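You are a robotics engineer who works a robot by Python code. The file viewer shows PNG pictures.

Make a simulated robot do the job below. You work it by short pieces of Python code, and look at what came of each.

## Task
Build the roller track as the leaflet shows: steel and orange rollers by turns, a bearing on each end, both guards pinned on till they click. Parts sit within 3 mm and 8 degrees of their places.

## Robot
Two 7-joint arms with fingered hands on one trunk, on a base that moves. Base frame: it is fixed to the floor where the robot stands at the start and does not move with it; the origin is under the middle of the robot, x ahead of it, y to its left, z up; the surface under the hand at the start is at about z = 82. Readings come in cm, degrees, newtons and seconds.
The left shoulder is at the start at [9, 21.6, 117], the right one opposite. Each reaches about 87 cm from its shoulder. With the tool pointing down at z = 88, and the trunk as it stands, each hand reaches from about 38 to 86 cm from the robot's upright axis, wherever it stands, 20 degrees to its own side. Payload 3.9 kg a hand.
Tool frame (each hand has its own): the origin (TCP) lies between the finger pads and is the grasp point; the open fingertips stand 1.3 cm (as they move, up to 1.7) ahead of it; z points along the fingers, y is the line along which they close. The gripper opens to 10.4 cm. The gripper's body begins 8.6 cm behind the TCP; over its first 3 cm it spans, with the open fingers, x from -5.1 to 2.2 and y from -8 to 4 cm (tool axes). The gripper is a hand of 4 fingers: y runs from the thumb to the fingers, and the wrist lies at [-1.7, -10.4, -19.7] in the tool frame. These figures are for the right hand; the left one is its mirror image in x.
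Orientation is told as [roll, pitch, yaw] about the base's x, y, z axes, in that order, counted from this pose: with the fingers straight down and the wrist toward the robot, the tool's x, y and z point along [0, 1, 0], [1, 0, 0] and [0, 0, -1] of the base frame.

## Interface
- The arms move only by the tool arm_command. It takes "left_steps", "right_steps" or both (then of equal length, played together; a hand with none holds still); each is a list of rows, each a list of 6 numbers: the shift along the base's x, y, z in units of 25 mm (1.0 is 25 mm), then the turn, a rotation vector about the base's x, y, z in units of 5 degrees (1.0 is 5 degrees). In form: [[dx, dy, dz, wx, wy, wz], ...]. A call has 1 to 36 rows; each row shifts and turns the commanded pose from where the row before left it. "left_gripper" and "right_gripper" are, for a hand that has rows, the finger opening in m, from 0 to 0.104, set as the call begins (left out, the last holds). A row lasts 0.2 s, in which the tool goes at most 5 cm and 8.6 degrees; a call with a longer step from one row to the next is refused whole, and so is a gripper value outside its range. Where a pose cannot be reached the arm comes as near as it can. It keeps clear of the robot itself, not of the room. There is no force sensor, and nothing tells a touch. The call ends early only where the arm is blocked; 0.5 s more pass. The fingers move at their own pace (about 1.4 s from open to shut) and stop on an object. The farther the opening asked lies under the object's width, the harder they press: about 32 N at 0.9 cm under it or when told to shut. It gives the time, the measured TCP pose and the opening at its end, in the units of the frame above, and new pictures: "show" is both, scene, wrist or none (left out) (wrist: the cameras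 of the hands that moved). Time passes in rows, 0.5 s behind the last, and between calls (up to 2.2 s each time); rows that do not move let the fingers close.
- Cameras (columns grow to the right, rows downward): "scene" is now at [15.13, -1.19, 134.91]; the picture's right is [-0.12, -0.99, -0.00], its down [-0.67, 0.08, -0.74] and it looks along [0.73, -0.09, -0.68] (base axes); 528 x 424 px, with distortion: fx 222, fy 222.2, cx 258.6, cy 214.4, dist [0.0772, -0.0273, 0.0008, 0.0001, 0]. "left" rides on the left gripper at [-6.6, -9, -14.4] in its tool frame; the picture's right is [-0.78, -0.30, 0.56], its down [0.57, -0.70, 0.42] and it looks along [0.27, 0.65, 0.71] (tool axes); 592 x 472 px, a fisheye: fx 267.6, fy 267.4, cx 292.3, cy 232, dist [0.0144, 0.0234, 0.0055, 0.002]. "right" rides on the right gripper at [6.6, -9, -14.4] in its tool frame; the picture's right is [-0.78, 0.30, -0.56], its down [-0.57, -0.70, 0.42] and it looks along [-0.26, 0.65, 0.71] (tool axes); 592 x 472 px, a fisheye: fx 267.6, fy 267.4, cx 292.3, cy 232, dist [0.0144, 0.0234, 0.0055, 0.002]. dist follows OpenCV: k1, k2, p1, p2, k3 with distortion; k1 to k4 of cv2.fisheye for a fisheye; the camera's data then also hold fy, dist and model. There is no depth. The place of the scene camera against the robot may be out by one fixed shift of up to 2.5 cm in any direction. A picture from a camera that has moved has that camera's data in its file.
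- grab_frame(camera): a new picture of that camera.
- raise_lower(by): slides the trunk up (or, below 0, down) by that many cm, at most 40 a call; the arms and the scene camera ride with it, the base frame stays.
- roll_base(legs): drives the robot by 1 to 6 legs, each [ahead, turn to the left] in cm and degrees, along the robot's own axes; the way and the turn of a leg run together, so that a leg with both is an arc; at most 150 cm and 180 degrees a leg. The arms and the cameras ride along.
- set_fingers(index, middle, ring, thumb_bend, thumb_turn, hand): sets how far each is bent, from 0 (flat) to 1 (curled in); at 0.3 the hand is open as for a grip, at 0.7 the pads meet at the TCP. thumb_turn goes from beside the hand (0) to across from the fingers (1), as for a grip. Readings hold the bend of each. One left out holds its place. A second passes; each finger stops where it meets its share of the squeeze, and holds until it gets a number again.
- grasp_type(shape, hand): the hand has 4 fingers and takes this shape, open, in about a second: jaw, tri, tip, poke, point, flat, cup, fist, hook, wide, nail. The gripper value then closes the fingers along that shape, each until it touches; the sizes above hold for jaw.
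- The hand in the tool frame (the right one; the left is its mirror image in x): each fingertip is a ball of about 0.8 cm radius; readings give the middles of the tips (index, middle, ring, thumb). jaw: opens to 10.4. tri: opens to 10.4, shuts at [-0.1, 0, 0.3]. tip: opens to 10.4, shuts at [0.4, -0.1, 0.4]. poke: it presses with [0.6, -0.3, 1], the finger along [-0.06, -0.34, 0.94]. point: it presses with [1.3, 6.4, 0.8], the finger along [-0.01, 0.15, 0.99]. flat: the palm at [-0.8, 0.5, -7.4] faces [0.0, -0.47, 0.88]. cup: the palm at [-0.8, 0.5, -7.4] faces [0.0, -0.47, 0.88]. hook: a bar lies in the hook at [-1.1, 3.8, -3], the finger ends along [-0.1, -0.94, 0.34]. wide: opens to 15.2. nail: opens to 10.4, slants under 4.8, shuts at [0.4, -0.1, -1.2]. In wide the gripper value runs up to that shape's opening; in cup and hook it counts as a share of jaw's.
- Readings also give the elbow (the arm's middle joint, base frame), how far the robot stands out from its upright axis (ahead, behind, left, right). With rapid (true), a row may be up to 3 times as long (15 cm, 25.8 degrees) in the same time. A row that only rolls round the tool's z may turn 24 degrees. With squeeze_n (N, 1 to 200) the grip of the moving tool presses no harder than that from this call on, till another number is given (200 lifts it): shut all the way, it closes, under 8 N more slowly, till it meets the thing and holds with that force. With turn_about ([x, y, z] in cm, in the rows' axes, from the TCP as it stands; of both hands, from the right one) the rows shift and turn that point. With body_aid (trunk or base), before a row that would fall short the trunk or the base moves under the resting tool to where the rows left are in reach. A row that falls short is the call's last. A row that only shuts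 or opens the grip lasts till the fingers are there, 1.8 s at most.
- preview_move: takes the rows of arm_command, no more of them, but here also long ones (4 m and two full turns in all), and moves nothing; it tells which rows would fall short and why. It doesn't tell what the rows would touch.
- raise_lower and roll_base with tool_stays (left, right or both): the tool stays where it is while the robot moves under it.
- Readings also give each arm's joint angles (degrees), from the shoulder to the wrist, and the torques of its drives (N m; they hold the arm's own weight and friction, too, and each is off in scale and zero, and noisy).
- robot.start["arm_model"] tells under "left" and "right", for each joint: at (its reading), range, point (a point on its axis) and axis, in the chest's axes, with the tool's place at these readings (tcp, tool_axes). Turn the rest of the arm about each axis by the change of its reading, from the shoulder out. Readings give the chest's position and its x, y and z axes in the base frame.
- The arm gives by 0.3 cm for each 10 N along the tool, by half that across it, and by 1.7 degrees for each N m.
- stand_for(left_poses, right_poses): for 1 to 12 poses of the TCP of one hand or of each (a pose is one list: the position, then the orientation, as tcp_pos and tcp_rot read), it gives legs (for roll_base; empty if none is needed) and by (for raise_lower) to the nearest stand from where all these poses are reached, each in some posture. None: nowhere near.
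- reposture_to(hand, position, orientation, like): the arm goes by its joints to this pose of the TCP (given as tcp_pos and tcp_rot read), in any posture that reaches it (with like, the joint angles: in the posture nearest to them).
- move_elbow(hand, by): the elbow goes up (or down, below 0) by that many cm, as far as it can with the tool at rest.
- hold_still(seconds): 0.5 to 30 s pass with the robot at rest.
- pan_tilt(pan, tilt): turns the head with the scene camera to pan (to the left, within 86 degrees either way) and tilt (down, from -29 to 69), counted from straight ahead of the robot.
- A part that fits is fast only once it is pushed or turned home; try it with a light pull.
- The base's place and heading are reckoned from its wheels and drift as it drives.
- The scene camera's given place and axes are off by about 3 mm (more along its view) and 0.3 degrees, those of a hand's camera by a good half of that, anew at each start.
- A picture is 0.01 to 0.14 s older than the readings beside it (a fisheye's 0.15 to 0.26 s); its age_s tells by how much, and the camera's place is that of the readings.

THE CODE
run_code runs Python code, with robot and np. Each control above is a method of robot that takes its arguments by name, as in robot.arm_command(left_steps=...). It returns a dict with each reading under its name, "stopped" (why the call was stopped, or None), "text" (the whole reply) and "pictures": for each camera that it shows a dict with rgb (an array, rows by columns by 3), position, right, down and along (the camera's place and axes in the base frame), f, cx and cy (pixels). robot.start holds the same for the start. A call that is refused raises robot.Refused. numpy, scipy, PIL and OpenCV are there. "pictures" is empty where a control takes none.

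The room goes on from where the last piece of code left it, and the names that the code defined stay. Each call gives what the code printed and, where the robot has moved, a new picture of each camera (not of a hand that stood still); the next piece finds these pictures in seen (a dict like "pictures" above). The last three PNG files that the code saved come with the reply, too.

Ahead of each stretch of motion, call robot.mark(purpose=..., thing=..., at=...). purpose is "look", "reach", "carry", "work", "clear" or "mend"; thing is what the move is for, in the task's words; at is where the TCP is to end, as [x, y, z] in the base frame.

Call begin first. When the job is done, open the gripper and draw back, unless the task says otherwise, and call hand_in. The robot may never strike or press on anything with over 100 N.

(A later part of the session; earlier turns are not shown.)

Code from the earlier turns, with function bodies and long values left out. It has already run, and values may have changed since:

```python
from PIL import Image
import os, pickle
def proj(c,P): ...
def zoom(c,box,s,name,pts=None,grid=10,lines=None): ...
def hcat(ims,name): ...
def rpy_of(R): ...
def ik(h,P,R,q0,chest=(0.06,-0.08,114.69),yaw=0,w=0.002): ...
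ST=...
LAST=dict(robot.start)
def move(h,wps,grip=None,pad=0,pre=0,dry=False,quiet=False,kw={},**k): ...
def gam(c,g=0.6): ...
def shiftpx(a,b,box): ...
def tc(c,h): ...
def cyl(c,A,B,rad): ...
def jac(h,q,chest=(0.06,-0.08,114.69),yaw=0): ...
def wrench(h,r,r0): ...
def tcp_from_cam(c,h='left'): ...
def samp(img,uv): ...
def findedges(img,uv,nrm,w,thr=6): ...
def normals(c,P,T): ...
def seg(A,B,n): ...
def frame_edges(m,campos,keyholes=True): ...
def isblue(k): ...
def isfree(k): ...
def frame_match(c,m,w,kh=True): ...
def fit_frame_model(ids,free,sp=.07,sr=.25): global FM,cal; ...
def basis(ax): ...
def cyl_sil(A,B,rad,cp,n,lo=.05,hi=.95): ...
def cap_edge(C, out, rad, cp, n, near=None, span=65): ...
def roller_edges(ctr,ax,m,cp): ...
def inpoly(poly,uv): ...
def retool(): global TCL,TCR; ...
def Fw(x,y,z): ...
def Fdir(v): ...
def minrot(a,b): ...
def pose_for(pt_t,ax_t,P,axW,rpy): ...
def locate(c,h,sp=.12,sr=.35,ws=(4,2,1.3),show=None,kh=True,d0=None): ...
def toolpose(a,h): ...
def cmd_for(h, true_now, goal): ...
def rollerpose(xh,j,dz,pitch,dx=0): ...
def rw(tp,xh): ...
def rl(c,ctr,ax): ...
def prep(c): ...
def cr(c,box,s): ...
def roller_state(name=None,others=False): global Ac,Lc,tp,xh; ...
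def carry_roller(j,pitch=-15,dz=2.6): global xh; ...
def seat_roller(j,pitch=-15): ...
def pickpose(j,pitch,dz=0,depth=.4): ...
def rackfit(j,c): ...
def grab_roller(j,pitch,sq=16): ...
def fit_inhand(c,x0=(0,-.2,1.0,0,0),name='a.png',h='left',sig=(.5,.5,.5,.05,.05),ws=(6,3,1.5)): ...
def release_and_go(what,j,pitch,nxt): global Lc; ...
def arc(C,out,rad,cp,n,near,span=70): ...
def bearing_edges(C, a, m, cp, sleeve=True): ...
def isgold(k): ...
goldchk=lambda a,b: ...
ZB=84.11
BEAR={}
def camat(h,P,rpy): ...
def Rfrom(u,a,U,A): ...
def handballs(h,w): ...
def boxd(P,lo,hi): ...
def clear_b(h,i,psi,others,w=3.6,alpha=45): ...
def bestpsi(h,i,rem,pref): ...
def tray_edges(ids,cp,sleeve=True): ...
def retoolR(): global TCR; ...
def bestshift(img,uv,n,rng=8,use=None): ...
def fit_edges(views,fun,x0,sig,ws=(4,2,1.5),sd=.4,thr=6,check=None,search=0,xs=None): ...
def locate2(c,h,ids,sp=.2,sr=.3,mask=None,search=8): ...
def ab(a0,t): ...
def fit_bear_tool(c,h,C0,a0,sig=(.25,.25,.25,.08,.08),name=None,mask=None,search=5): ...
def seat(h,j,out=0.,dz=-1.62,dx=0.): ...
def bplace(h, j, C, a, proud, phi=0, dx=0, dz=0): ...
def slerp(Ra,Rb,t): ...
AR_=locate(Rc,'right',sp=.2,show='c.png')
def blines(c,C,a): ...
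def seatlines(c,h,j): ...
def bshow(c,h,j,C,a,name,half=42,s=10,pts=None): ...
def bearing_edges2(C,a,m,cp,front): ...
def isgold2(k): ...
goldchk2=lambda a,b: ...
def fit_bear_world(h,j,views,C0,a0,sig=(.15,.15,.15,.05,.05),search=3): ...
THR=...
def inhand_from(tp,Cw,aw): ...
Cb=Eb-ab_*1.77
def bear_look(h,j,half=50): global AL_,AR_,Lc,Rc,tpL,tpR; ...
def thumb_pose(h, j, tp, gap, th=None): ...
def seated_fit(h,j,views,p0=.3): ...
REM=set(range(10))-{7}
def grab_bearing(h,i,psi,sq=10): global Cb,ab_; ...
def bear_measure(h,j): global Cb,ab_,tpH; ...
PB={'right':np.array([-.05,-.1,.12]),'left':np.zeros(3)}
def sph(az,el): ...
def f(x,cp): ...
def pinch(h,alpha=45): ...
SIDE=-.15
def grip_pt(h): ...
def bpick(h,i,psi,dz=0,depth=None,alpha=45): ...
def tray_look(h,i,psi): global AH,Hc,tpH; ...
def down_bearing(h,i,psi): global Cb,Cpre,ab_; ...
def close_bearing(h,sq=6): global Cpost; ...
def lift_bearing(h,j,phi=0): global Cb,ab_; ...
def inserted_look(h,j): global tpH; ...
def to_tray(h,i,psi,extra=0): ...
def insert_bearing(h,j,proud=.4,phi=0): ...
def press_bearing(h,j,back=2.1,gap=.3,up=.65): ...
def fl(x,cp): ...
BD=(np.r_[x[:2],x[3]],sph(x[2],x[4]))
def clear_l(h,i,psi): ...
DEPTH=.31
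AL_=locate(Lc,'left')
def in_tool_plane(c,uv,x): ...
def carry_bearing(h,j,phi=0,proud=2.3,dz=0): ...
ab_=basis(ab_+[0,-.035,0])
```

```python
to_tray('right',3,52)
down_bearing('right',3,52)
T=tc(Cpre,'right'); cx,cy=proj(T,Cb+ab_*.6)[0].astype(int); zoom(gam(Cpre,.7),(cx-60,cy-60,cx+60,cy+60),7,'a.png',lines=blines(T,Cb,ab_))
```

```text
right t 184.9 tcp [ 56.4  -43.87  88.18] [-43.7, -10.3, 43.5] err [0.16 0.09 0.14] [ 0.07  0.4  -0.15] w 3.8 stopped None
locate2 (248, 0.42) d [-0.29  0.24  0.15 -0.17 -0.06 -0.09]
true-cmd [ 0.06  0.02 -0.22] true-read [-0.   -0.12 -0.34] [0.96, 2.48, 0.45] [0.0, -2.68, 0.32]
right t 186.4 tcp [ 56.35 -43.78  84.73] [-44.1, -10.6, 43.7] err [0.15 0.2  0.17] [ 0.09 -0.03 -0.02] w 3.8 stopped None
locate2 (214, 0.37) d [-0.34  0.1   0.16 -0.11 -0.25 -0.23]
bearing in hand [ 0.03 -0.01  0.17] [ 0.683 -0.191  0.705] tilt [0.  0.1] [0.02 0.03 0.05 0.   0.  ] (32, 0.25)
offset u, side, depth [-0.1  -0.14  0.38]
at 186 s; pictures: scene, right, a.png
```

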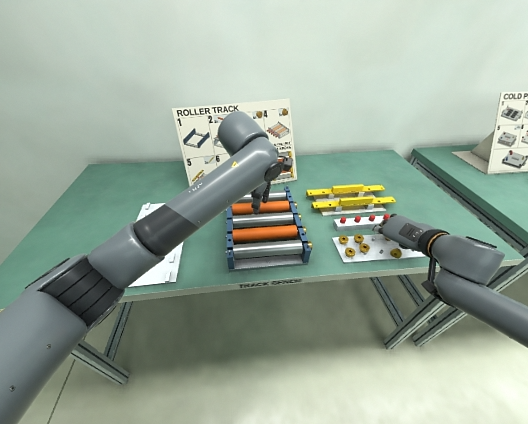

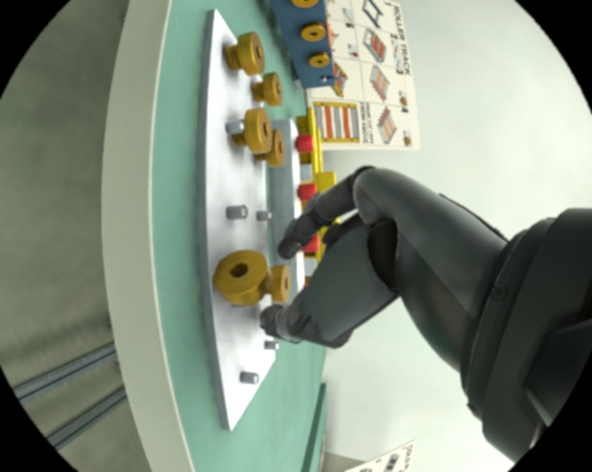

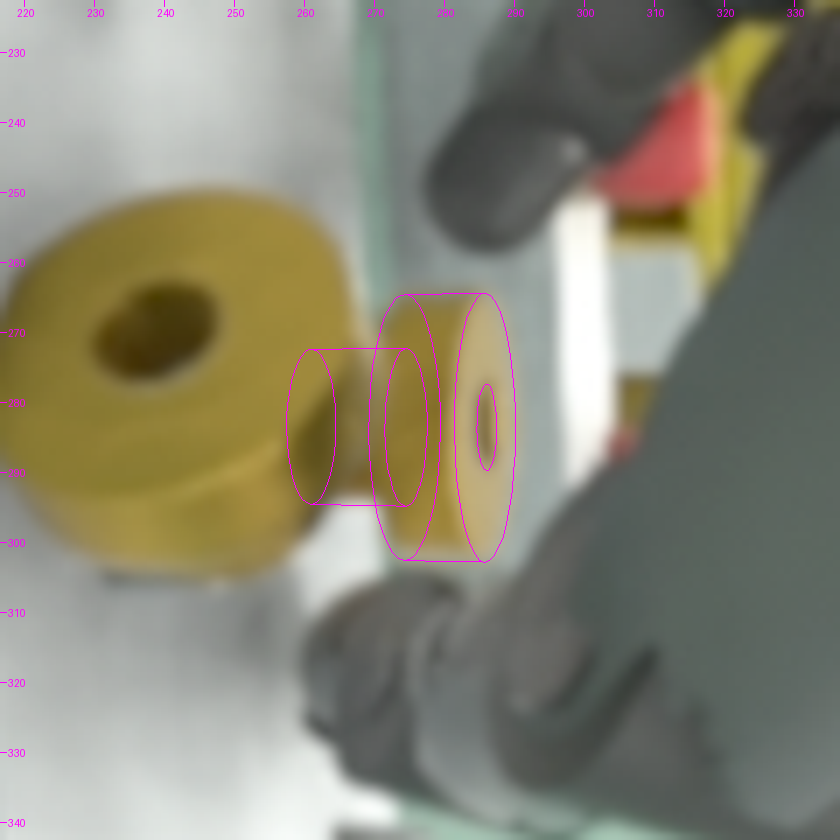

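```python
g=close_bearing('right')
if g>3.4:
    REM.discard(3)
    ok=lift_bearing('right',4,12); print(ok)
    if ok:
        ab_=basis(ab_+[0,-.035,0]); carry_bearing('right',4,phi=12,dz=.25)
```

```text
right t 187.9 tcp [ 56.34 -43.82  84.7 ] [-44.0, -10.6, 43.6] err [0.14 0.16 0.14] [ 0.16  0.04 -0.1 ] w 2.25 stopped None
[0.9  1.72 0.43] [-0.07 -1.87  0.29] gap 3.72
bearing in hand [0.07 0.09 0.09] [ 0.678 -0.21   0.704] tilt [0.2 1.1] [0.03 0.05 0.07 0.02 0.02] (27, 0.38)
right t 189.5 tcp [ 56.07 -44.11  87.83] [-44.0, -10.7, 43.6] err [-0.13 -0.13  0.07] [ 0.23 -0.03 -0.1 ] w 2.26 stopped None
[0.9  1.72 0.43] [-0.07 -1.87  0.29] gap 3.72
bearing in hand [0.04 0.13 0.03] [ 0.617 -0.134  0.775] tilt [ 5.6 -3.2] [0.03 0.04 0.07 0.01 0.02] (35, 0.39)
True
right t 193.6 tcp [ 75.27 -21.33  87.05] [46.7, -3.4, -13.4] err [-0.06  0.04  0.09] [ 0.03  0.22 -0.27] w 2.26 stopped None
[0.9  1.72 0.43] [-0.07 -1.87  0.29] gap 3.72
locate left n 125 med 0.12 d [-0.05 -0.    0.01 -0.07 -0.07  0.08]
locate right n 75 med 0.22 d [-0.2  -0.08  0.28  0.12  0.1  -0.12]
sleeve end dx,out,dz [0.22 1.41 0.29] proud 2.38 axis deg x,z [-0.3  0.1] [0.02 0.01 0.02 0.01 0.01] (73, 0.24)
in hand [0.04 0.17 0.06] [ 0.678 -0.235  0.697] was [ 0.03 -0.01  0.17] [ 0.678 -0.224  0.7  ]
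at 194 s; pictures: scene, right, c.png, a.png
```

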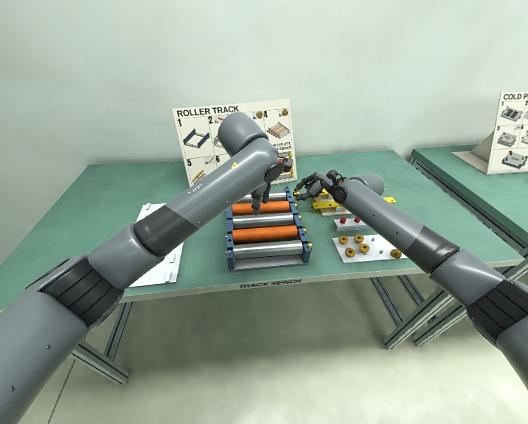

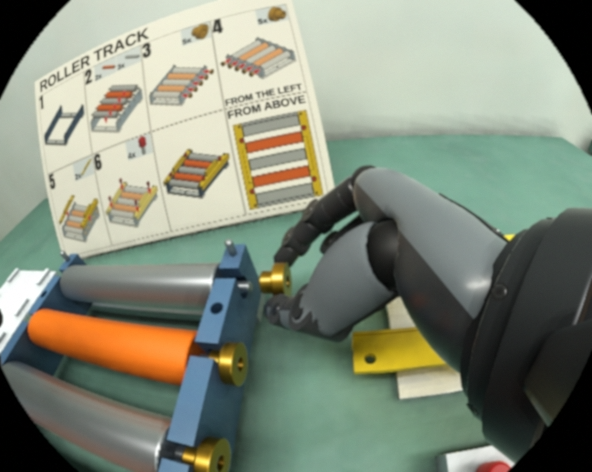

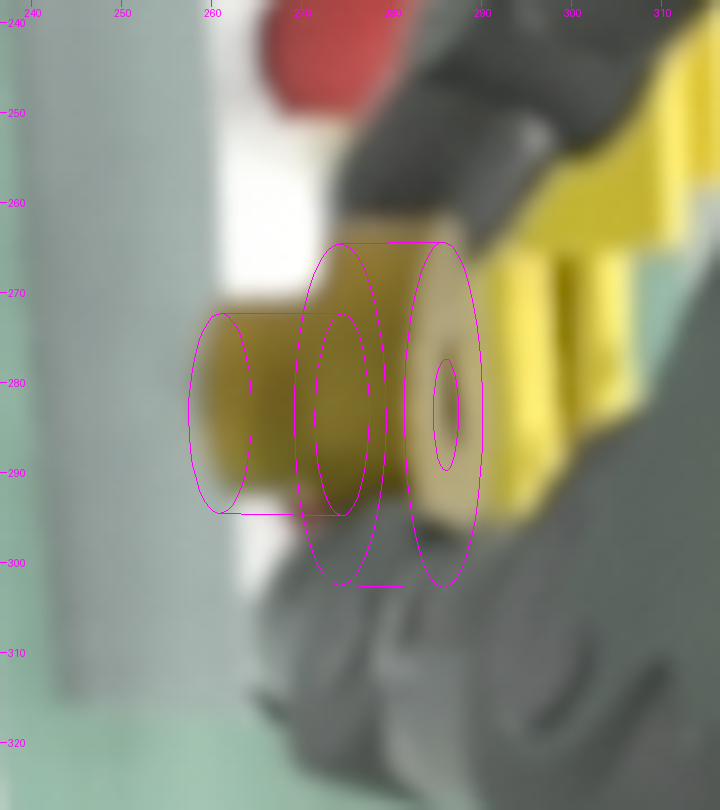

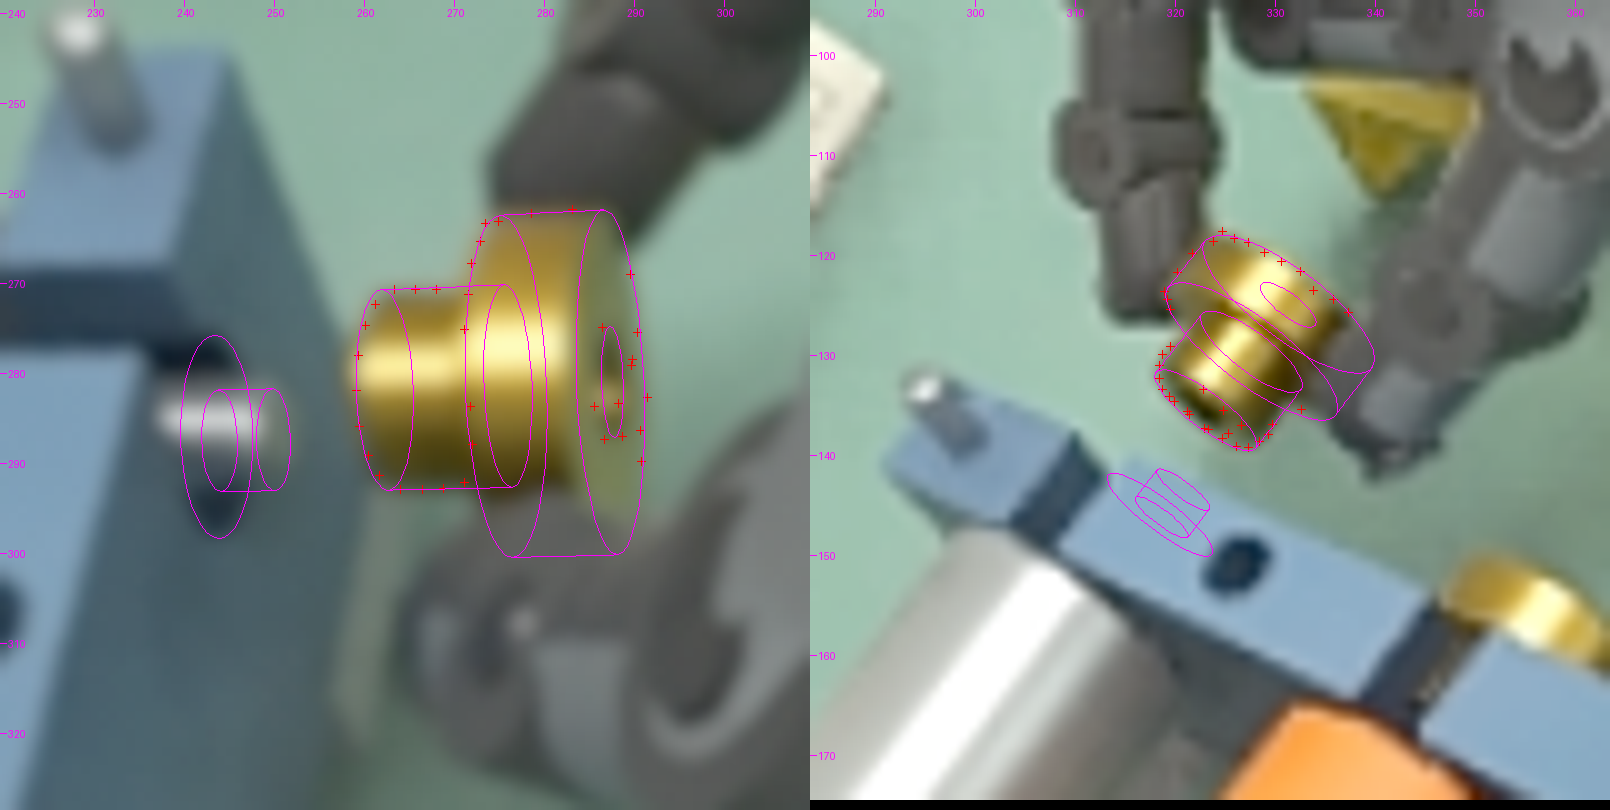

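```python
print(insert_bearing('right',4,phi=12))
```

```text
right t 195.5 tcp [ 75.06 -19.57  86.9 ] [46.5, -4.0, -13.4] err [-0.04 -0.2   0.2 ] [-0.19  0.17 -0.19] w 2.21 stopped None
[0.9  1.72 0.43] [-0.1  -1.77  0.17] [-3.4 -4.   3.4]
locate left n 117 med 0.15 d [-0.06  0.01 -0.03 -0.09  0.01  0.06]
locate right n 76 med 0.2 d [-0.13 -0.01  0.3   0.13 -0.04 -0.12]
by hand: proud 0.65 [-0.05 -1.45  0.17]
0.652440333368866
at 196 s; pictures: scene, right, a.png
```

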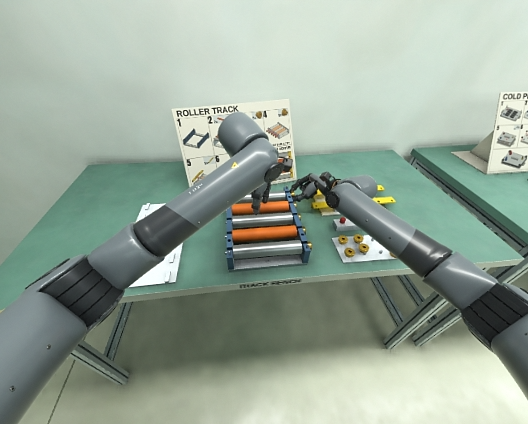

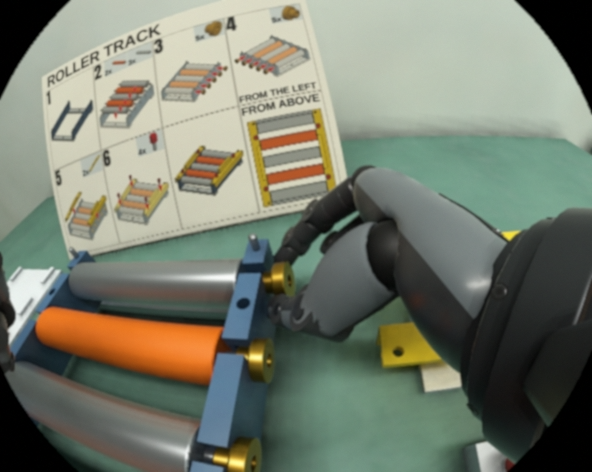

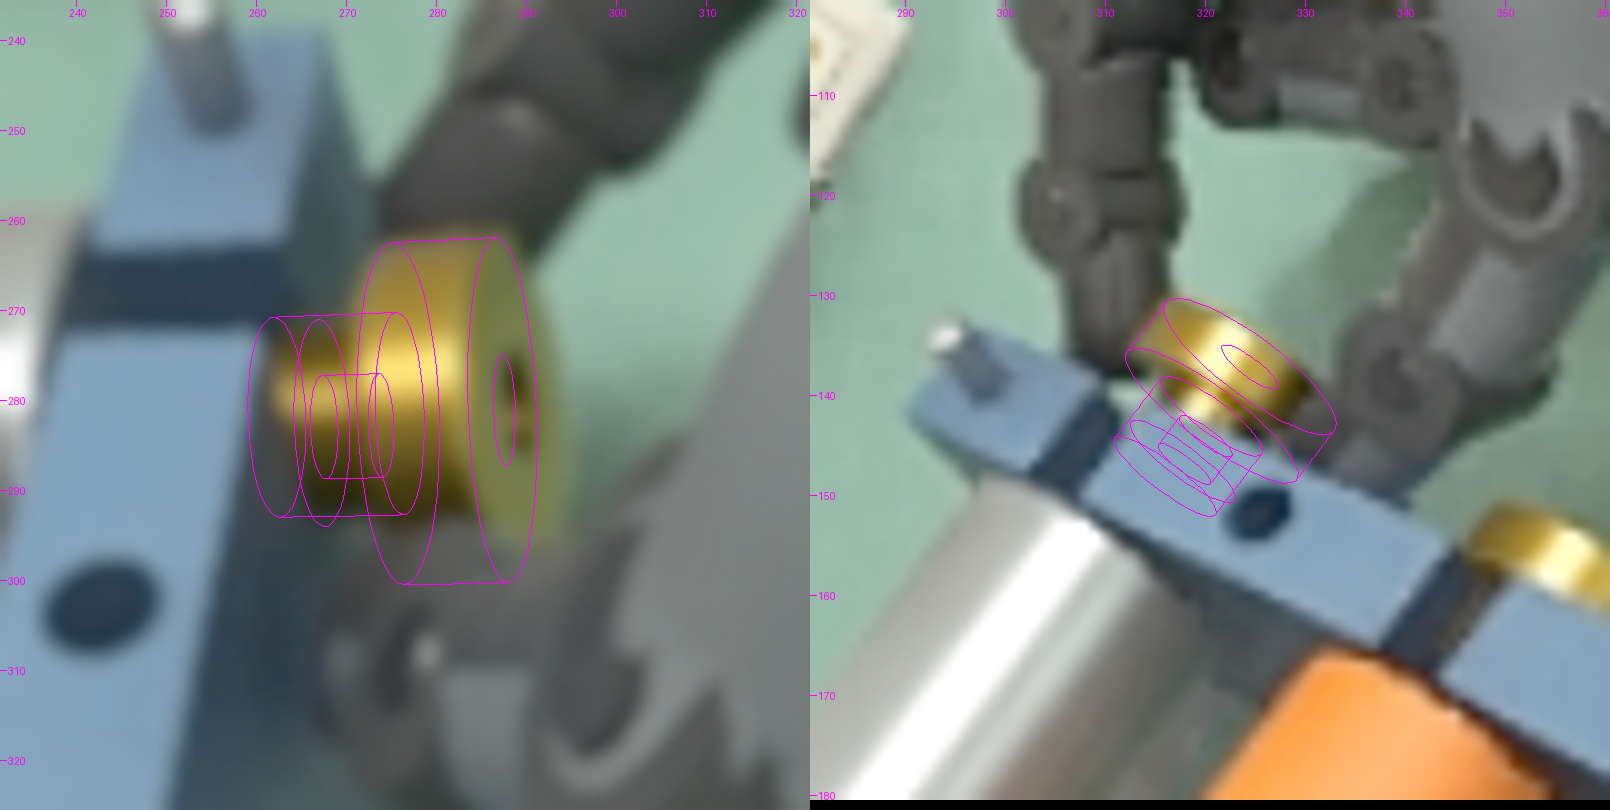

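```python
Cw,aw=tpH[0]+tpH[1]@Cb,tpH[1]@ab_
Cw2,aw2,M=fit_bear_world('right',4,[(AR_,THR),(AL_,None)],Cw+[0,-.1,0],basis(aw+[.08,0,0]))
bshow(AR_,'right',4,Cw2,aw2,'a.png',45,9,pts=M[0][0][M[0][2]]); bshow(AL_,'right',4,Cw2,aw2,'b.png',40,10,pts=M[1][0][M[1][2]])
hcat([Image.open('a.png'),Image.open('b.png')],'a.png'); os.remove('b.png')
print(Cw2-seat('right',4),aw2)
```

```text
sleeve end dx,out,dz [-0.02 -0.19  0.03] proud 0.78 axis deg x,z [ 0.4 -6.4] [0.03 0.01 0.03 0.01 0.01] (51, 0.29)
[-0.04016592 -1.56585869  0.22618301] [ 0.01025882  0.99369862 -0.11161454]
at 196 s; pictures: a.png
```

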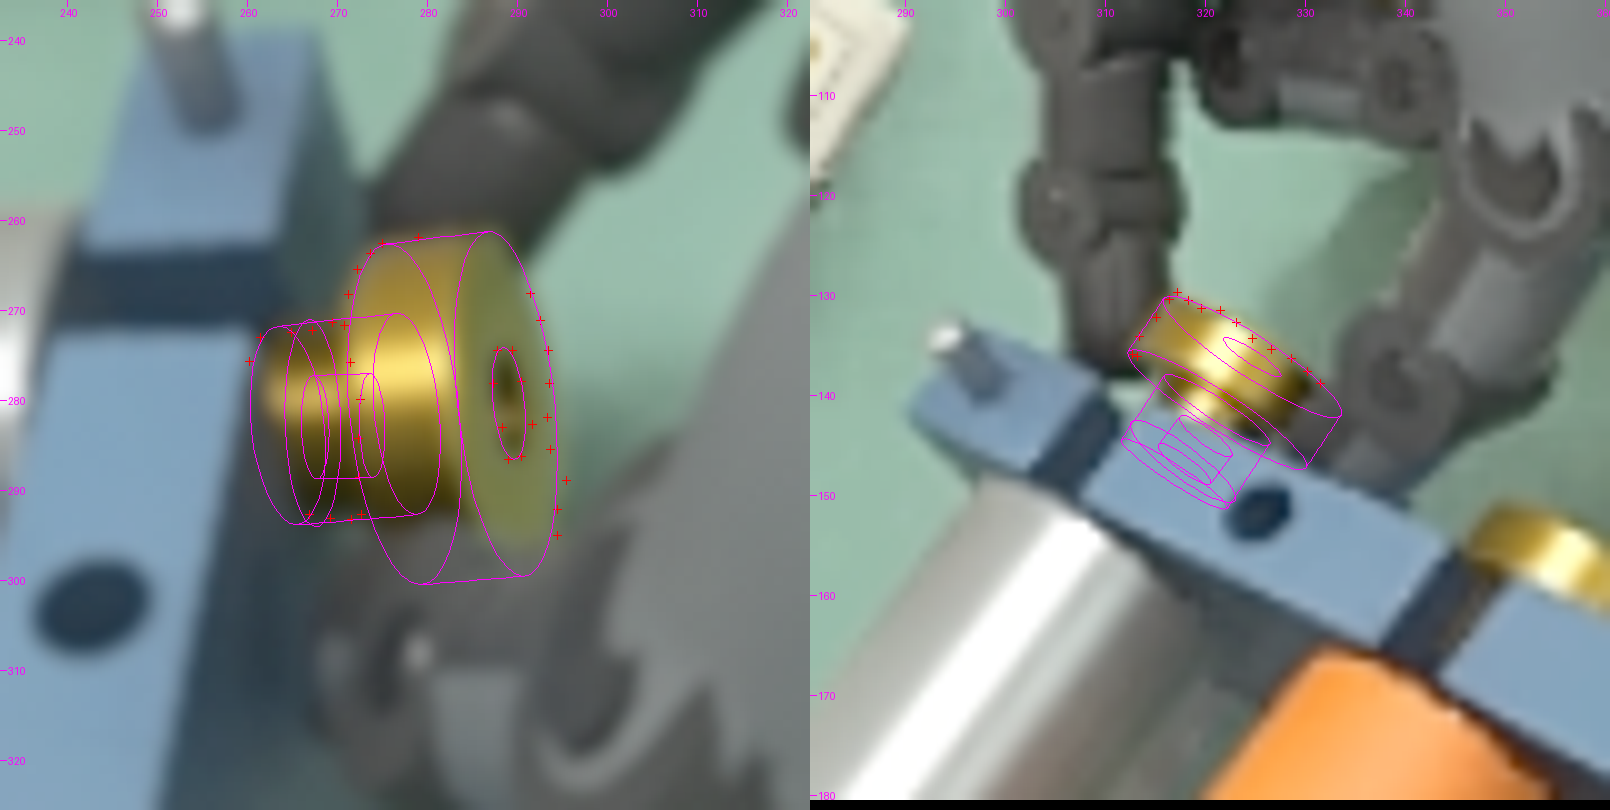

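```python
p,R=ST['right']; r0=dict(LAST)
r=move('right',[(p+[0,0,-.28],R),(p+[0,.15,-.33],R)],v=.25,pad=2,rnd=.1); print(r['right_fingertips'][3],wrench('right',r,r0)[0])
inserted_look('right',4)
Cw,aw=tpH[0]+tpH[1]@Cb,tpH[1]@ab_
Cw2,aw2,M=fit_bear_world('right',4,[(AR_,THR),(AL_,None)],Cw+[0,-.05,0],basis(aw+[.0,0,-.03]))
bshow(AR_,'right',4,Cw2,aw2,'a.png',45,9,pts=M[0][0][M[0][2]]); bshow(AL_,'right',4,Cw2,aw2,'b.png',40,10,pts=M[1][0][M[1][2]])
hcat([Image.open('a.png'),Image.open('b.png')],'a.png'); os.remove('b.png')
```

```text
right t 196.8 tcp [ 74.99 -19.63  86.79] [46.7, -3.9, -13.5] err [-0.11 -0.41  0.42] [ 0.02  0.22 -0.28] w 2.17 stopped None
[-0.1, -1.77, 0.17] [-1.4 -3.1  2.9]
locate left n 120 med 0.11 d [-0.1   0.01 -0.03 -0.08 -0.05  0.08]
locate right n 76 med 0.2 d [-0.23 -0.01  0.35  0.15  0.03 -0.08]
by hand: proud 0.67 [-0.01 -1.47  0.09]
sleeve end dx,out,dz [ 0.02 -0.16 -0.  ] proud 0.81 axis deg x,z [ 0.  -4.6] [0.03 0.01 0.03 0.01 0.01] (49, 0.35)
at 197 s; pictures: scene, a.png
```

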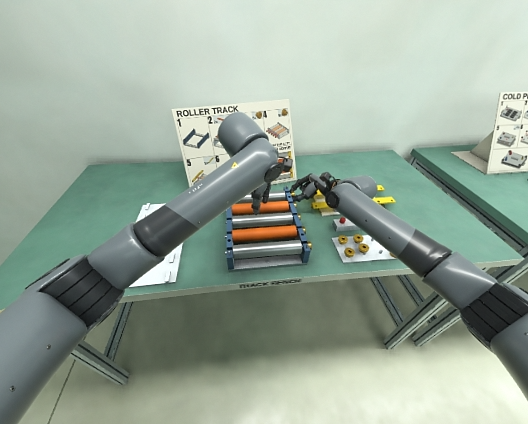

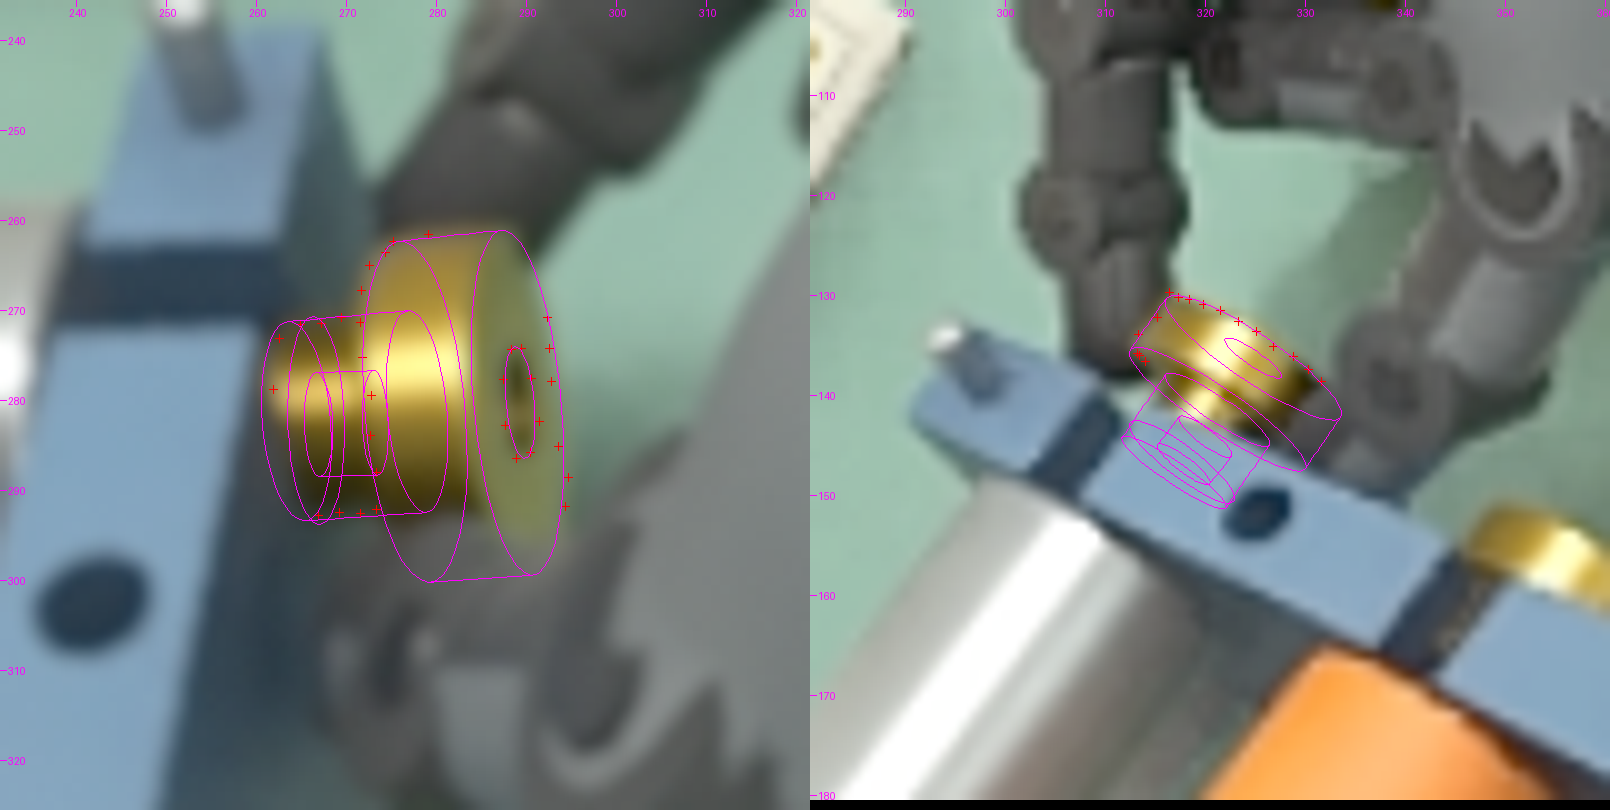

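```python
print(press_bearing('right',4,back=2.4,gap=.4,up=.75))
```

```text
right t 201.1 tcp [ 77.68 -20.32  87.79] [46.6, -4.0, -13.3] err [ 0.02 -0.3   0.08] [-0.1   0.14 -0.09] w 3.3 stopped None
[-0.25, -2.41, 0.12] [-8.   0.5 -3.9]
locate left n 116 med 0.14 d [-0.07  0.02 -0.06 -0.1  -0.03  0.09]
locate right n 73 med 0.16 d [-0.08  0.1   0.31  0.12  0.12 -0.23]
bearing right 4 proud [-0.02 -0.01 -0.01] (12, 0.18) 10
thumb rel seat [-0.02 -1.67  0.65]
-0.020430212238412127
at 201 s; pictures: scene, right, a.png
```

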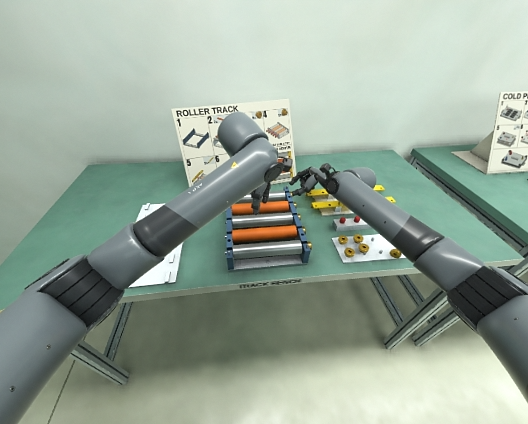

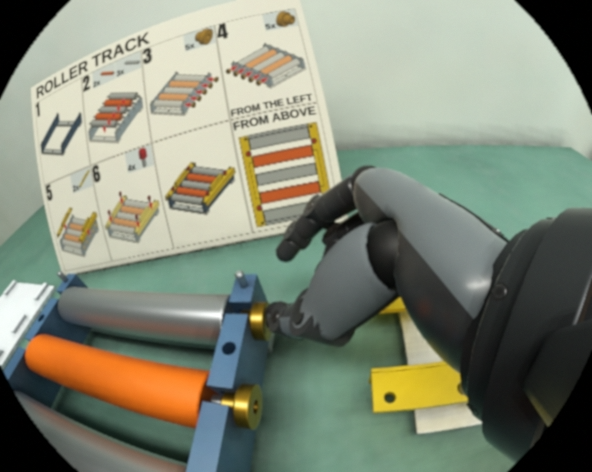

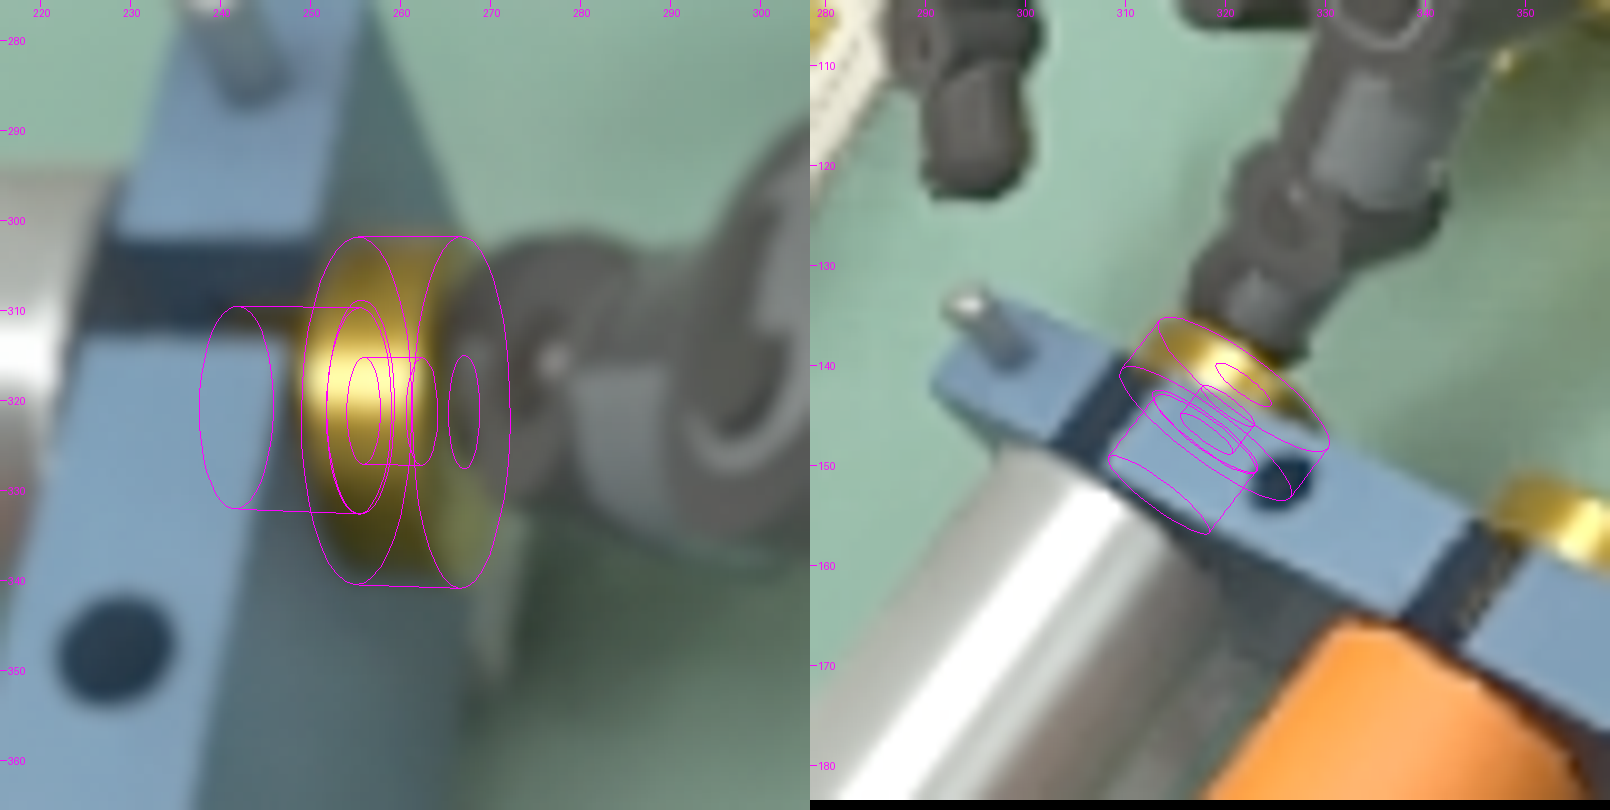

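```python
PEGS=[np.array([x,y]) for x in(56.41,51.78) for y in(-30.08,-34.7,-39.33,-43.96,-48.58)]
def fullballs(h,w):
    s=1 if h=='right' else -1
    P,r=handballs(h,w)
    ex=[((-3.3,2.9,-3.2),1.05),((-3.2,1.2,-3.6),.95),((-1.1,3.1,-2.7),1.05),((-1.1,1.2,-3.),.95),((-3.3,3,-5),1.1),((-3.4,2.8,-7),1.2),((-3,-.6,-5.4),.9),((-3,0,-10),2.3),((-2.5,-5,-10),2.6),((0,-5,-10),2.4),((-1.7,-7,-14),4.),((-1.7,-10.4,-19.7),5.)]
    return np.vstack([P,np.array([e[0] for e in ex])*[s,1,1]]),np.r_[r,[e[1] for e in ex]]
def obst(P,r,rem,fallen=True,skip=None):
    D={}
    for k in rem:
        if k==skip: continue
        hd=np.maximum(0,np.linalg.norm(P[:,:2]-BEAR[k][:2],axis=1)-1.3); D['b%d'%k]=(np.hypot(hd,np.maximum(0,P[:,2]-ZB))-r).min()
    D['peg']=min((np.hypot(np.maximum(0,np.linalg.norm(P[:,:2]-q,axis=1)-.35),np.maximum(0,P[:,2]-83.35))-r).min() for q in PEGS)
    D['pins']=min((boxd(P,(61.6,-48.5,82),(64.8,-30.2,83.9))-r).min(),(boxd(P,(62.4,-47,82),(64,-31.6,85.5))-r).min())
    D['frame']=min((boxd(P,(50.2,-18.8,82),(78.4,4,88.2))-r).min(),(boxd(P,(50.8,-17.6,82),(51.5,-16.9,89.4))-r).min())
    if fallen: D['fallen']=(np.linalg.norm(P-(BD[0]+.4*BD[1]),axis=1)-r-1.4).min()
    return D
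def stand(d,th,dz):
    a=np.radians(th); 
    # arc of length d turning th
    x=d*np.sin(a)/a if th else d; y=d*(1-np.cos(a))/a if th else 0
    return (0.06+x,-0.08+y,114.69+dz),th
qL=np.array(LAST['left_joint angles'])
PL,rL=fullballs('left',3.6)
for i in (5,0,6,1):
    for psi in(-30,-45,-60,-75,-90,-105,-120):
        p,R=bpick('left',i,psi); rem={5:[0,1,6],0:[1,6],6:[1],1:[]}[i]
        D=obst(p+PL@R.T,rL,rem); k=min(D,key=D.get); D2=obst(p+PL@R.T,rL,[0,1,5,6],skip=i); k2=min(D2,key=D2.get)
        out=[]
        for st in((0,-20,0),(0,-30,0),(4,-25,0),(4,-25,-6),(4,-35,-6)):
            ch,yw=stand(*st); q,e=ik('left',p,R,qL,ch,yw); out.append('%4.1f el%3d j6%4d j2%3d'%(e,q[3],q[5],q[1]))
        print(i,psi,'%s %.1f | %s %.1f |'%(k,D[k],k2,D2[k2]),' | '.join(out))
```

```text
5 -30 b1 0.6 | b1 0.6 |  0.0 el 50 j6-102 j2-10 |  0.0 el 66 j6-110 j2  4 |  0.0 el 62 j6-111 j2 -5 |  0.0 el 64 j6-111 j2-13 |  0.0 el 93 j6-111 j2 20
5 -45 b6 -0.1 | b6 -0.1 |  0.0 el 68 j6 -96 j2  0 |  0.0 el 80 j6-103 j2 13 |  0.0 el 80 j6-106 j2  6 |  0.0 el 87 j6-111 j2  8 |  0.0 el103 j6-111 j2 27
5 -60 b6 -0.4 | b6 -0.4 |  0.0 el 81 j6 -87 j2  9 |  0.0 el 91 j6 -92 j2 21 |  0.0 el 92 j6 -96 j2 15 |  0.0 el 98 j6-100 j2 17 |  0.0 el107 j6-106 j2 28
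5 -75 b6 -0.5 | b6 -0.5 |  0.0 el 90 j6 -74 j2 18 |  0.0 el100 j6 -79 j2 29 |  0.0 el100 j6 -82 j2 23 |  0.0 el107 j6 -87 j2 25 |  0.0 el116 j6 -92 j2 36
5 -90 b6 -0.0 | b6 -0.0 |  0.0 el 96 j6 -58 j2 24 |  0.0 el105 j6 -62 j2 36 |  0.0 el106 j6 -66 j2 31 |  0.0 el113 j6 -71 j2 32 |  0.0 el121 j6 -75 j2 44
5 -105 b6 0.7 | b6 0.7 |  0.0 el 99 j6 -41 j2 29 |  0.0 el108 j6 -44 j2 41 |  0.0 el109 j6 -48 j2 36 |  0.0 el116 j6 -54 j2 38 |  0.0 el125 j6 -56 j2 50
5 -120 b6 1.4 | b6 1.4 |  0.0 el100 j6 -26 j2 35 |  0.0 el109 j6 -29 j2 46 |  0.0 el111 j6 -32 j2 41 |  0.0 el118 j6 -38 j2 44 |  0.0 el126 j6 -39 j2 56
0 -30 peg 0.3 | b5 -0.8 |  0.0 el 39 j6 -93 j2-12 |  0.0 el 59 j6-104 j2  5 |  0.0 el 60 j6-106 j2  0 |  0.0 el 70 j6-111 j2  4 |  0.0 el 88 j6-111 j2 23
0 -45 b1 0.6 | b5 -0.4 |  0.0 el 62 j6 -90 j2  0 |  0.0 el 75 j6 -97 j2 14 |  0.0 el 76 j6-100 j2  8 |  0.0 el 82 j6-105 j2 11 |  0.0 el 94 j6-110 j2 24
0 -60 b1 -0.2 | b1 -0.2 |  0.0 el 76 j6 -80 j2 10 |  0.0 el 87 j6 -86 j2 23 |  0.0 el 88 j6 -89 j2 17 |  0.0 el 94 j6 -94 j2 19 |  0.0 el104 j6 -99 j2 31
0 -75 b1 -0.5 | b1 -0.5 |  0.0 el 85 j6 -67 j2 18 |  0.0 el 95 j6 -72 j2 31 |  0.0 el 96 j6 -75 j2 25 |  0.0 el102 j6 -80 j2 27 |  0.0 el112 j6 -85 j2 39
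0 -90 b1 -0.5 | b1 -0.5 |  0.0 el 90 j6 -51 j2 24 |  0.0 el100 j6 -55 j2 37 |  0.0 el101 j6 -59 j2 32 |  0.0 el108 j6 -65 j2 33 |  0.0 el117 j6 -68 j2 45
0 -105 b1 -0.1 | b1 -0.1 |  0.0 el 93 j6 -36 j2 29 |  0.0 el102 j6 -39 j2 41 |  0.0 el104 j6 -42 j2 36 |  0.0 el111 j6 -48 j2 39 |  0.0 el120 j6 -50 j2 51
0 -120 b6 0.0 | b6 0.0 |  0.0 el 94 j6 -21 j2 36 |  0.0 el103 j6 -23 j2 47 |  0.0 el105 j6 -27 j2 42 |  0.0 el112 j6 -33 j2 45 |  0.0 el120 j6 -34 j2 58
6 -30 b1 -0.3 | b1 -0.3 |  0.9 el 35 j6 -88 j2-19 |  0.0 el 44 j6-101 j2 -6 |  0.0 el 45 j6-103 j2-13 |  0.0 el 54 j6-110 j2 -9 |  0.0 el 77 j6-111 j2 12
6 -45 b1 0.4 | b1 0.4 |  0.0 el 49 j6 -88 j2-10 |  0.0 el 65 j6 -97 j2  4 |  0.0 el 65 j6-100 j2 -1 |  0.0 el 72 j6-105 j2  1 |  0.0 el 84 j6-111 j2 13
6 -60 b1 1.0 | b5 0.1 |  0.0 el 67 j6 -81 j2  0 |  0.0 el 79 j6 -88 j2 14 |  0.0 el 79 j6 -91 j2  7 |  0.0 el 86 j6 -96 j2 10 |  0.0 el 96 j6-102 j2 22
6 -75 peg 0.6 | b5 -0.4 |  0.0 el 78 j6 -70 j2 10 |  0.0 el 89 j6 -75 j2 22 |  0.0 el 89 j6 -79 j2 16 |  0.0 el 96 j6 -84 j2 18 |  0.0 el105 j6 -89 j2 30
6 -90 peg 0.3 | b5 -0.9 |  0.0 el 85 j6 -55 j2 17 |  0.0 el 95 j6 -60 j2 29 |  0.0 el 96 j6 -63 j2 24 |  0.0 el103 j6 -69 j2 25 |  0.0 el112 j6 -73 j2 37
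6 -105 peg 0.4 | b5 -0.7 |  0.0 el 89 j6 -39 j2 22 |  0.0 el 98 j6 -43 j2 34 |  0.0 el100 j6 -47 j2 29 |  0.0 el107 j6 -53 j2 31 |  0.0 el116 j6 -56 j2 43
6 -120 peg 0.8 | b5 -0.4 |  0.0 el 90 j6 -25 j2 27 |  0.0 el100 j6 -28 j2 39 |  0.0 el101 j6 -31 j2 34 |  0.0 el108 j6 -38 j2 36 |  0.0 el117 j6 -40 j2 49
1 -30 peg 0.3 | b6 -1.0 |  1.4 el 30 j6 -81 j2-19 |  0.0 el 36 j6 -95 j2 -7 |  0.0 el 38 j6 -98 j2-14 |  0.0 el 49 j6-105 j2 -8 |  0.0 el 71 j6-111 j2 12
1 -45 peg 0.8 | b6 -0.8 |  0.0 el 42 j6 -82 j2-11 |  0.0 el 60 j6 -92 j2  5 |  0.0 el 61 j6 -95 j2  0 |  0.0 el 68 j6-100 j2  2 |  0.0 el 82 j6-107 j2 16
1 -60 peg 1.0 | b6 -0.0 |  0.0 el 62 j6 -76 j2  1 |  0.0 el 75 j6 -83 j2 15 |  0.0 el 76 j6 -86 j2  9 |  0.0 el 82 j6 -91 j2 11 |  0.0 el 94 j6 -97 j2 24
1 -75 peg 0.6 | b0 0.0 |  0.0 el 73 j6 -65 j2 10 |  0.0 el 85 j6 -70 j2 23 |  0.0 el 86 j6 -74 j2 17 |  0.0 el 92 j6 -79 j2 19 |  0.0 el103 j6 -84 j2 32
1 -90 peg 0.5 | b0 -0.6 |  0.0 el 80 j6 -50 j2 17 |  0.0 el 91 j6 -55 j2 29 |  0.0 el 92 j6 -58 j2 24 |  0.0 el 99 j6 -64 j2 26 |  0.0 el109 j6 -68 j2 39
1 -105 peg 0.2 | b0 -0.9 |  0.0 el 83 j6 -35 j2 21 |  0.0 el 94 j6 -39 j2 34 |  0.0 el 96 j6 -42 j2 29 |  0.0 el103 j6 -48 j2 32 |  0.0 el112 j6 -51 j2 44
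1 -120 peg 0.3 | b0 -0.8 |  0.0 el 85 j6 -21 j2 27 |  0.0 el 95 j6 -24 j2 40 |  0.0 el 97 j6 -27 j2 34 |  0.0 el104 j6 -34 j2 37 |  0.0 el113 j6 -36 j2 50
at 201 s; pictures: none, as the robot has not moved
```

```python
import itertools
psis=list(range(-125,-49,5))
CL={}
for i in(0,1,5,6):
    for psi in psis:
        p,R=bpick('left',i,psi); CL[i,psi]=obst(p+PL@R.T,rL,[0,1,5,6],skip=i)
res=[]
for o in itertools.permutations((0,1,5,6)):
    out=[]
    for n,i in enumerate(o):
        gone=['b%d'%k for k in o[:n]]
        b=max(((min(v for k,v in CL[i,psi].items() if k not in gone),psi) for psi in psis))
        out.append((i,b[1],round(b[0],2)))
    res.append((min(x[2] for x in out),out))
res.sort(key=lambda x:-x[0])
for r_ in res[:5]: print(r_)
for k in[(5,-120),(5,-115),(5,-110),(6,-65),(1,-60),(0,-60)]: print(k,{a:round(b,1) for a,b in CL[k].items()})
def fpick(phi,alpha=45,lift=0):
    c,u,a=pinch('left',alpha); aw=basis(BD[1]*[1,1,0]); uw=np.cross([0,0,1],aw); uw=uw*np.cos(np.radians(phi))+np.array([0,0,np.sin(np.radians(phi))])
    R=Rfrom(u,a,uw,aw); G=c-DEPTH*a-SIDE*np.cross(u,a)
    return BD[0]+[0,0,lift]-R@G,R
for phi in(-10,0,10,20):
    p,R=fpick(phi); P=p+PL@R.T; D=obst(P,rL,[],fallen=False); D['tray']=(P[:,2]-82.3-rL).min()
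    out=[]
    for st in((0,-20,0),(0,-30,0),(0,-35,0),(4,-25,0),(4,-35,-6)):
        ch,yw=stand(*st); q,e=ik('left',p,R,qL,ch,yw); out.append('%4.1f el%3d j6%4d j2%3d'%(e,q[3],q[5],q[1]))
    print(phi,np.round(p,1),np.round(rpy_of(R)),{a:round(b,1) for a,b in D.items()},out)
pose=lambda g:[float(x) for x in np.r_[g[0],rpy_of(g[1])]]
C0=grip_pt('left'); a0=pinch('left')[2]
Lp=[pose(bpick('left',5,-115)),pose(bpick('left',6,-65)),pose(bpick('left',1,-60)),pose(bpick('left',0,-60)),pose(fpick(10)),pose(bplace('left',0,C0,a0,.3)),pose(bplace('left',4,C0,a0,.3))]
print(np.round(Lp,1))
r=robot.stand_for(left_poses=Lp); print(r['text'])
r=robot.stand_for(left_poses=Lp[:4]+Lp[5:]); print(r['text'])
```

```text
(np.float64(1.03), [(5, -125, np.float64(1.4)), (6, -60, np.float64(1.04)), (1, -50, np.float64(1.03)), (0, -55, np.float64(1.27))])
(np.float64(0.65), [(5, -125, np.float64(1.4)), (6, -60, np.float64(1.04)), (0, -120, np.float64(0.65)), (1, -55, np.float64(1.27))])
(np.float64(0.55), [(6, -50, np.float64(0.55)), (0, -120, np.float64(0.65)), (1, -50, np.float64(0.87)), (5, -50, np.float64(1.47))])
(np.float64(0.55), [(6, -50, np.float64(0.55)), (0, -120, np.float64(0.65)), (5, -115, np.float64(1.44)), (1, -55, np.float64(1.27))])
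(np.float64(0.55), [(6, -50, np.float64(0.55)), (1, -50, np.float64(0.87)), (0, -110, np.float64(1.15)), (5, -50, np.float64(1.47))])
(5, -120) {'b0': np.float64(2.1), 'b1': np.float64(4.3), 'b6': np.float64(1.4), 'peg': np.float64(1.4), 'pins': np.float64(8.1), 'frame': np.float64(2.0), 'fallen': np.float64(7.1)}
(5, -115) {'b0': np.float64(2.3), 'b1': np.float64(4.1), 'b6': np.float64(1.2), 'peg': np.float64(1.4), 'pins': np.float64(8.4), 'frame': np.float64(2.7), 'fallen': np.float64(6.9)}
(5, -110) {'b0': np.float64(2.6), 'b1': np.float64(3.9), 'b6': np.float64(0.9), 'peg': np.float64(1.3), 'pins': np.float64(8.6), 'frame': np.float64(3.2), 'fallen': np.float64(6.6)}
(6, -65) {'b0': np.float64(3.1), 'b1': np.float64(1.3), 'b5': np.float64(-0.0), 'peg': np.float64(0.9), 'pins': np.float64(6.8), 'frame': np.float64(12.1), 'fallen': np.float64(2.3)}
(1, -60) {'b0': np.float64(0.6), 'b5': np.float64(0.5), 'b6': np.float64(-0.0), 'peg': np.float64(1.0), 'pins': np.float64(3.1), 'frame': np.float64(12.0), 'fallen': np.float64(4.1)}
(0, -60) {'b1': np.float64(-0.2), 'b5': np.float64(0.3), 'b6': np.float64(2.6), 'peg': np.float64(1.0), 'pins': np.float64(3.1), 'frame': np.float64(7.7), 'fallen': np.float64(6.9)}
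-10 [ 49.8 -42.   83.6] [-43.  18.  52.] {'peg': np.float64(-0.6), 'pins': np.float64(8.1), 'frame': np.float64(15.2), 'tray': np.float64(-0.5)} [' 0.0 el 46 j6 -85 j2-19', ' 0.0 el 61 j6 -93 j2 -8', ' 0.0 el 67 j6 -95 j2 -4', ' 0.0 el 61 j6 -94 j2-14', ' 0.0 el 79 j6-106 j2 -6']
0 [ 49.8 -42.   83.6] [-44.   8.  52.] {'peg': np.float64(-0.2), 'pins': np.float64(8.2), 'frame': np.float64(15.5), 'tray': np.float64(-0.2)} [' 0.4 el 41 j6 -87 j2-19', ' 0.0 el 54 j6 -95 j2-10', ' 0.0 el 61 j6 -98 j2 -4', ' 0.0 el 54 j6 -97 j2-16', ' 0.0 el 73 j6-109 j2 -5']
10 [ 49.8 -42.   83.6] [-46.  -2.  51.] {'peg': np.float64(0.2), 'pins': np.float64(8.4), 'frame': np.float64(15.8), 'tray': np.float64(0.1)} [' 1.3 el 40 j6 -89 j2-19', ' 0.0 el 46 j6 -97 j2-12', ' 0.0 el 54 j6-101 j2 -6', ' 0.0 el 45 j6 -99 j2-19', ' 0.0 el 67 j6-111 j2 -7']
20 [ 49.8 -42.   83.6] [-48. -12.  52.] {'peg': np.float64(0.7), 'pins': np.float64(8.7), 'frame': np.float64(16.2), 'tray': np.float64(-0.4)} [' 2.2 el 40 j6 -91 j2-19', ' 0.0 el 35 j6 -98 j2-17', ' 0.0 el 45 j6-103 j2 -9', ' 0.6 el 41 j6-101 j2-19', ' 0.0 el 59 j6-111 j2-10']
[[  51.7  -29.9   84.3   44.   -10.5 -106.7]
 [  52.8  -34.6   84.3   44.   -10.5  -56.7]
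 [  56.3  -34.7   84.3   44.   -10.5  -51.7]
 [  56.3  -30.1   84.3   44.   -10.5  -51.7]
 [  49.8  -42.    83.6  -46.3   -1.7   51.5]
 [  53.     4.8   86.6  -44.4    8.1   10.5]
 [  75.5    4.7   86.6  -44.4    8.1   10.5]]
legs: [[0.0, -63.4], [16.77, 0.0], [0.0, 63.4]]
by: -20.0
legs: [[0.0, -63.4], [16.77, 0.0], [0.0, 63.4]]
by: 0.0
at 201 s; pictures: scene
```

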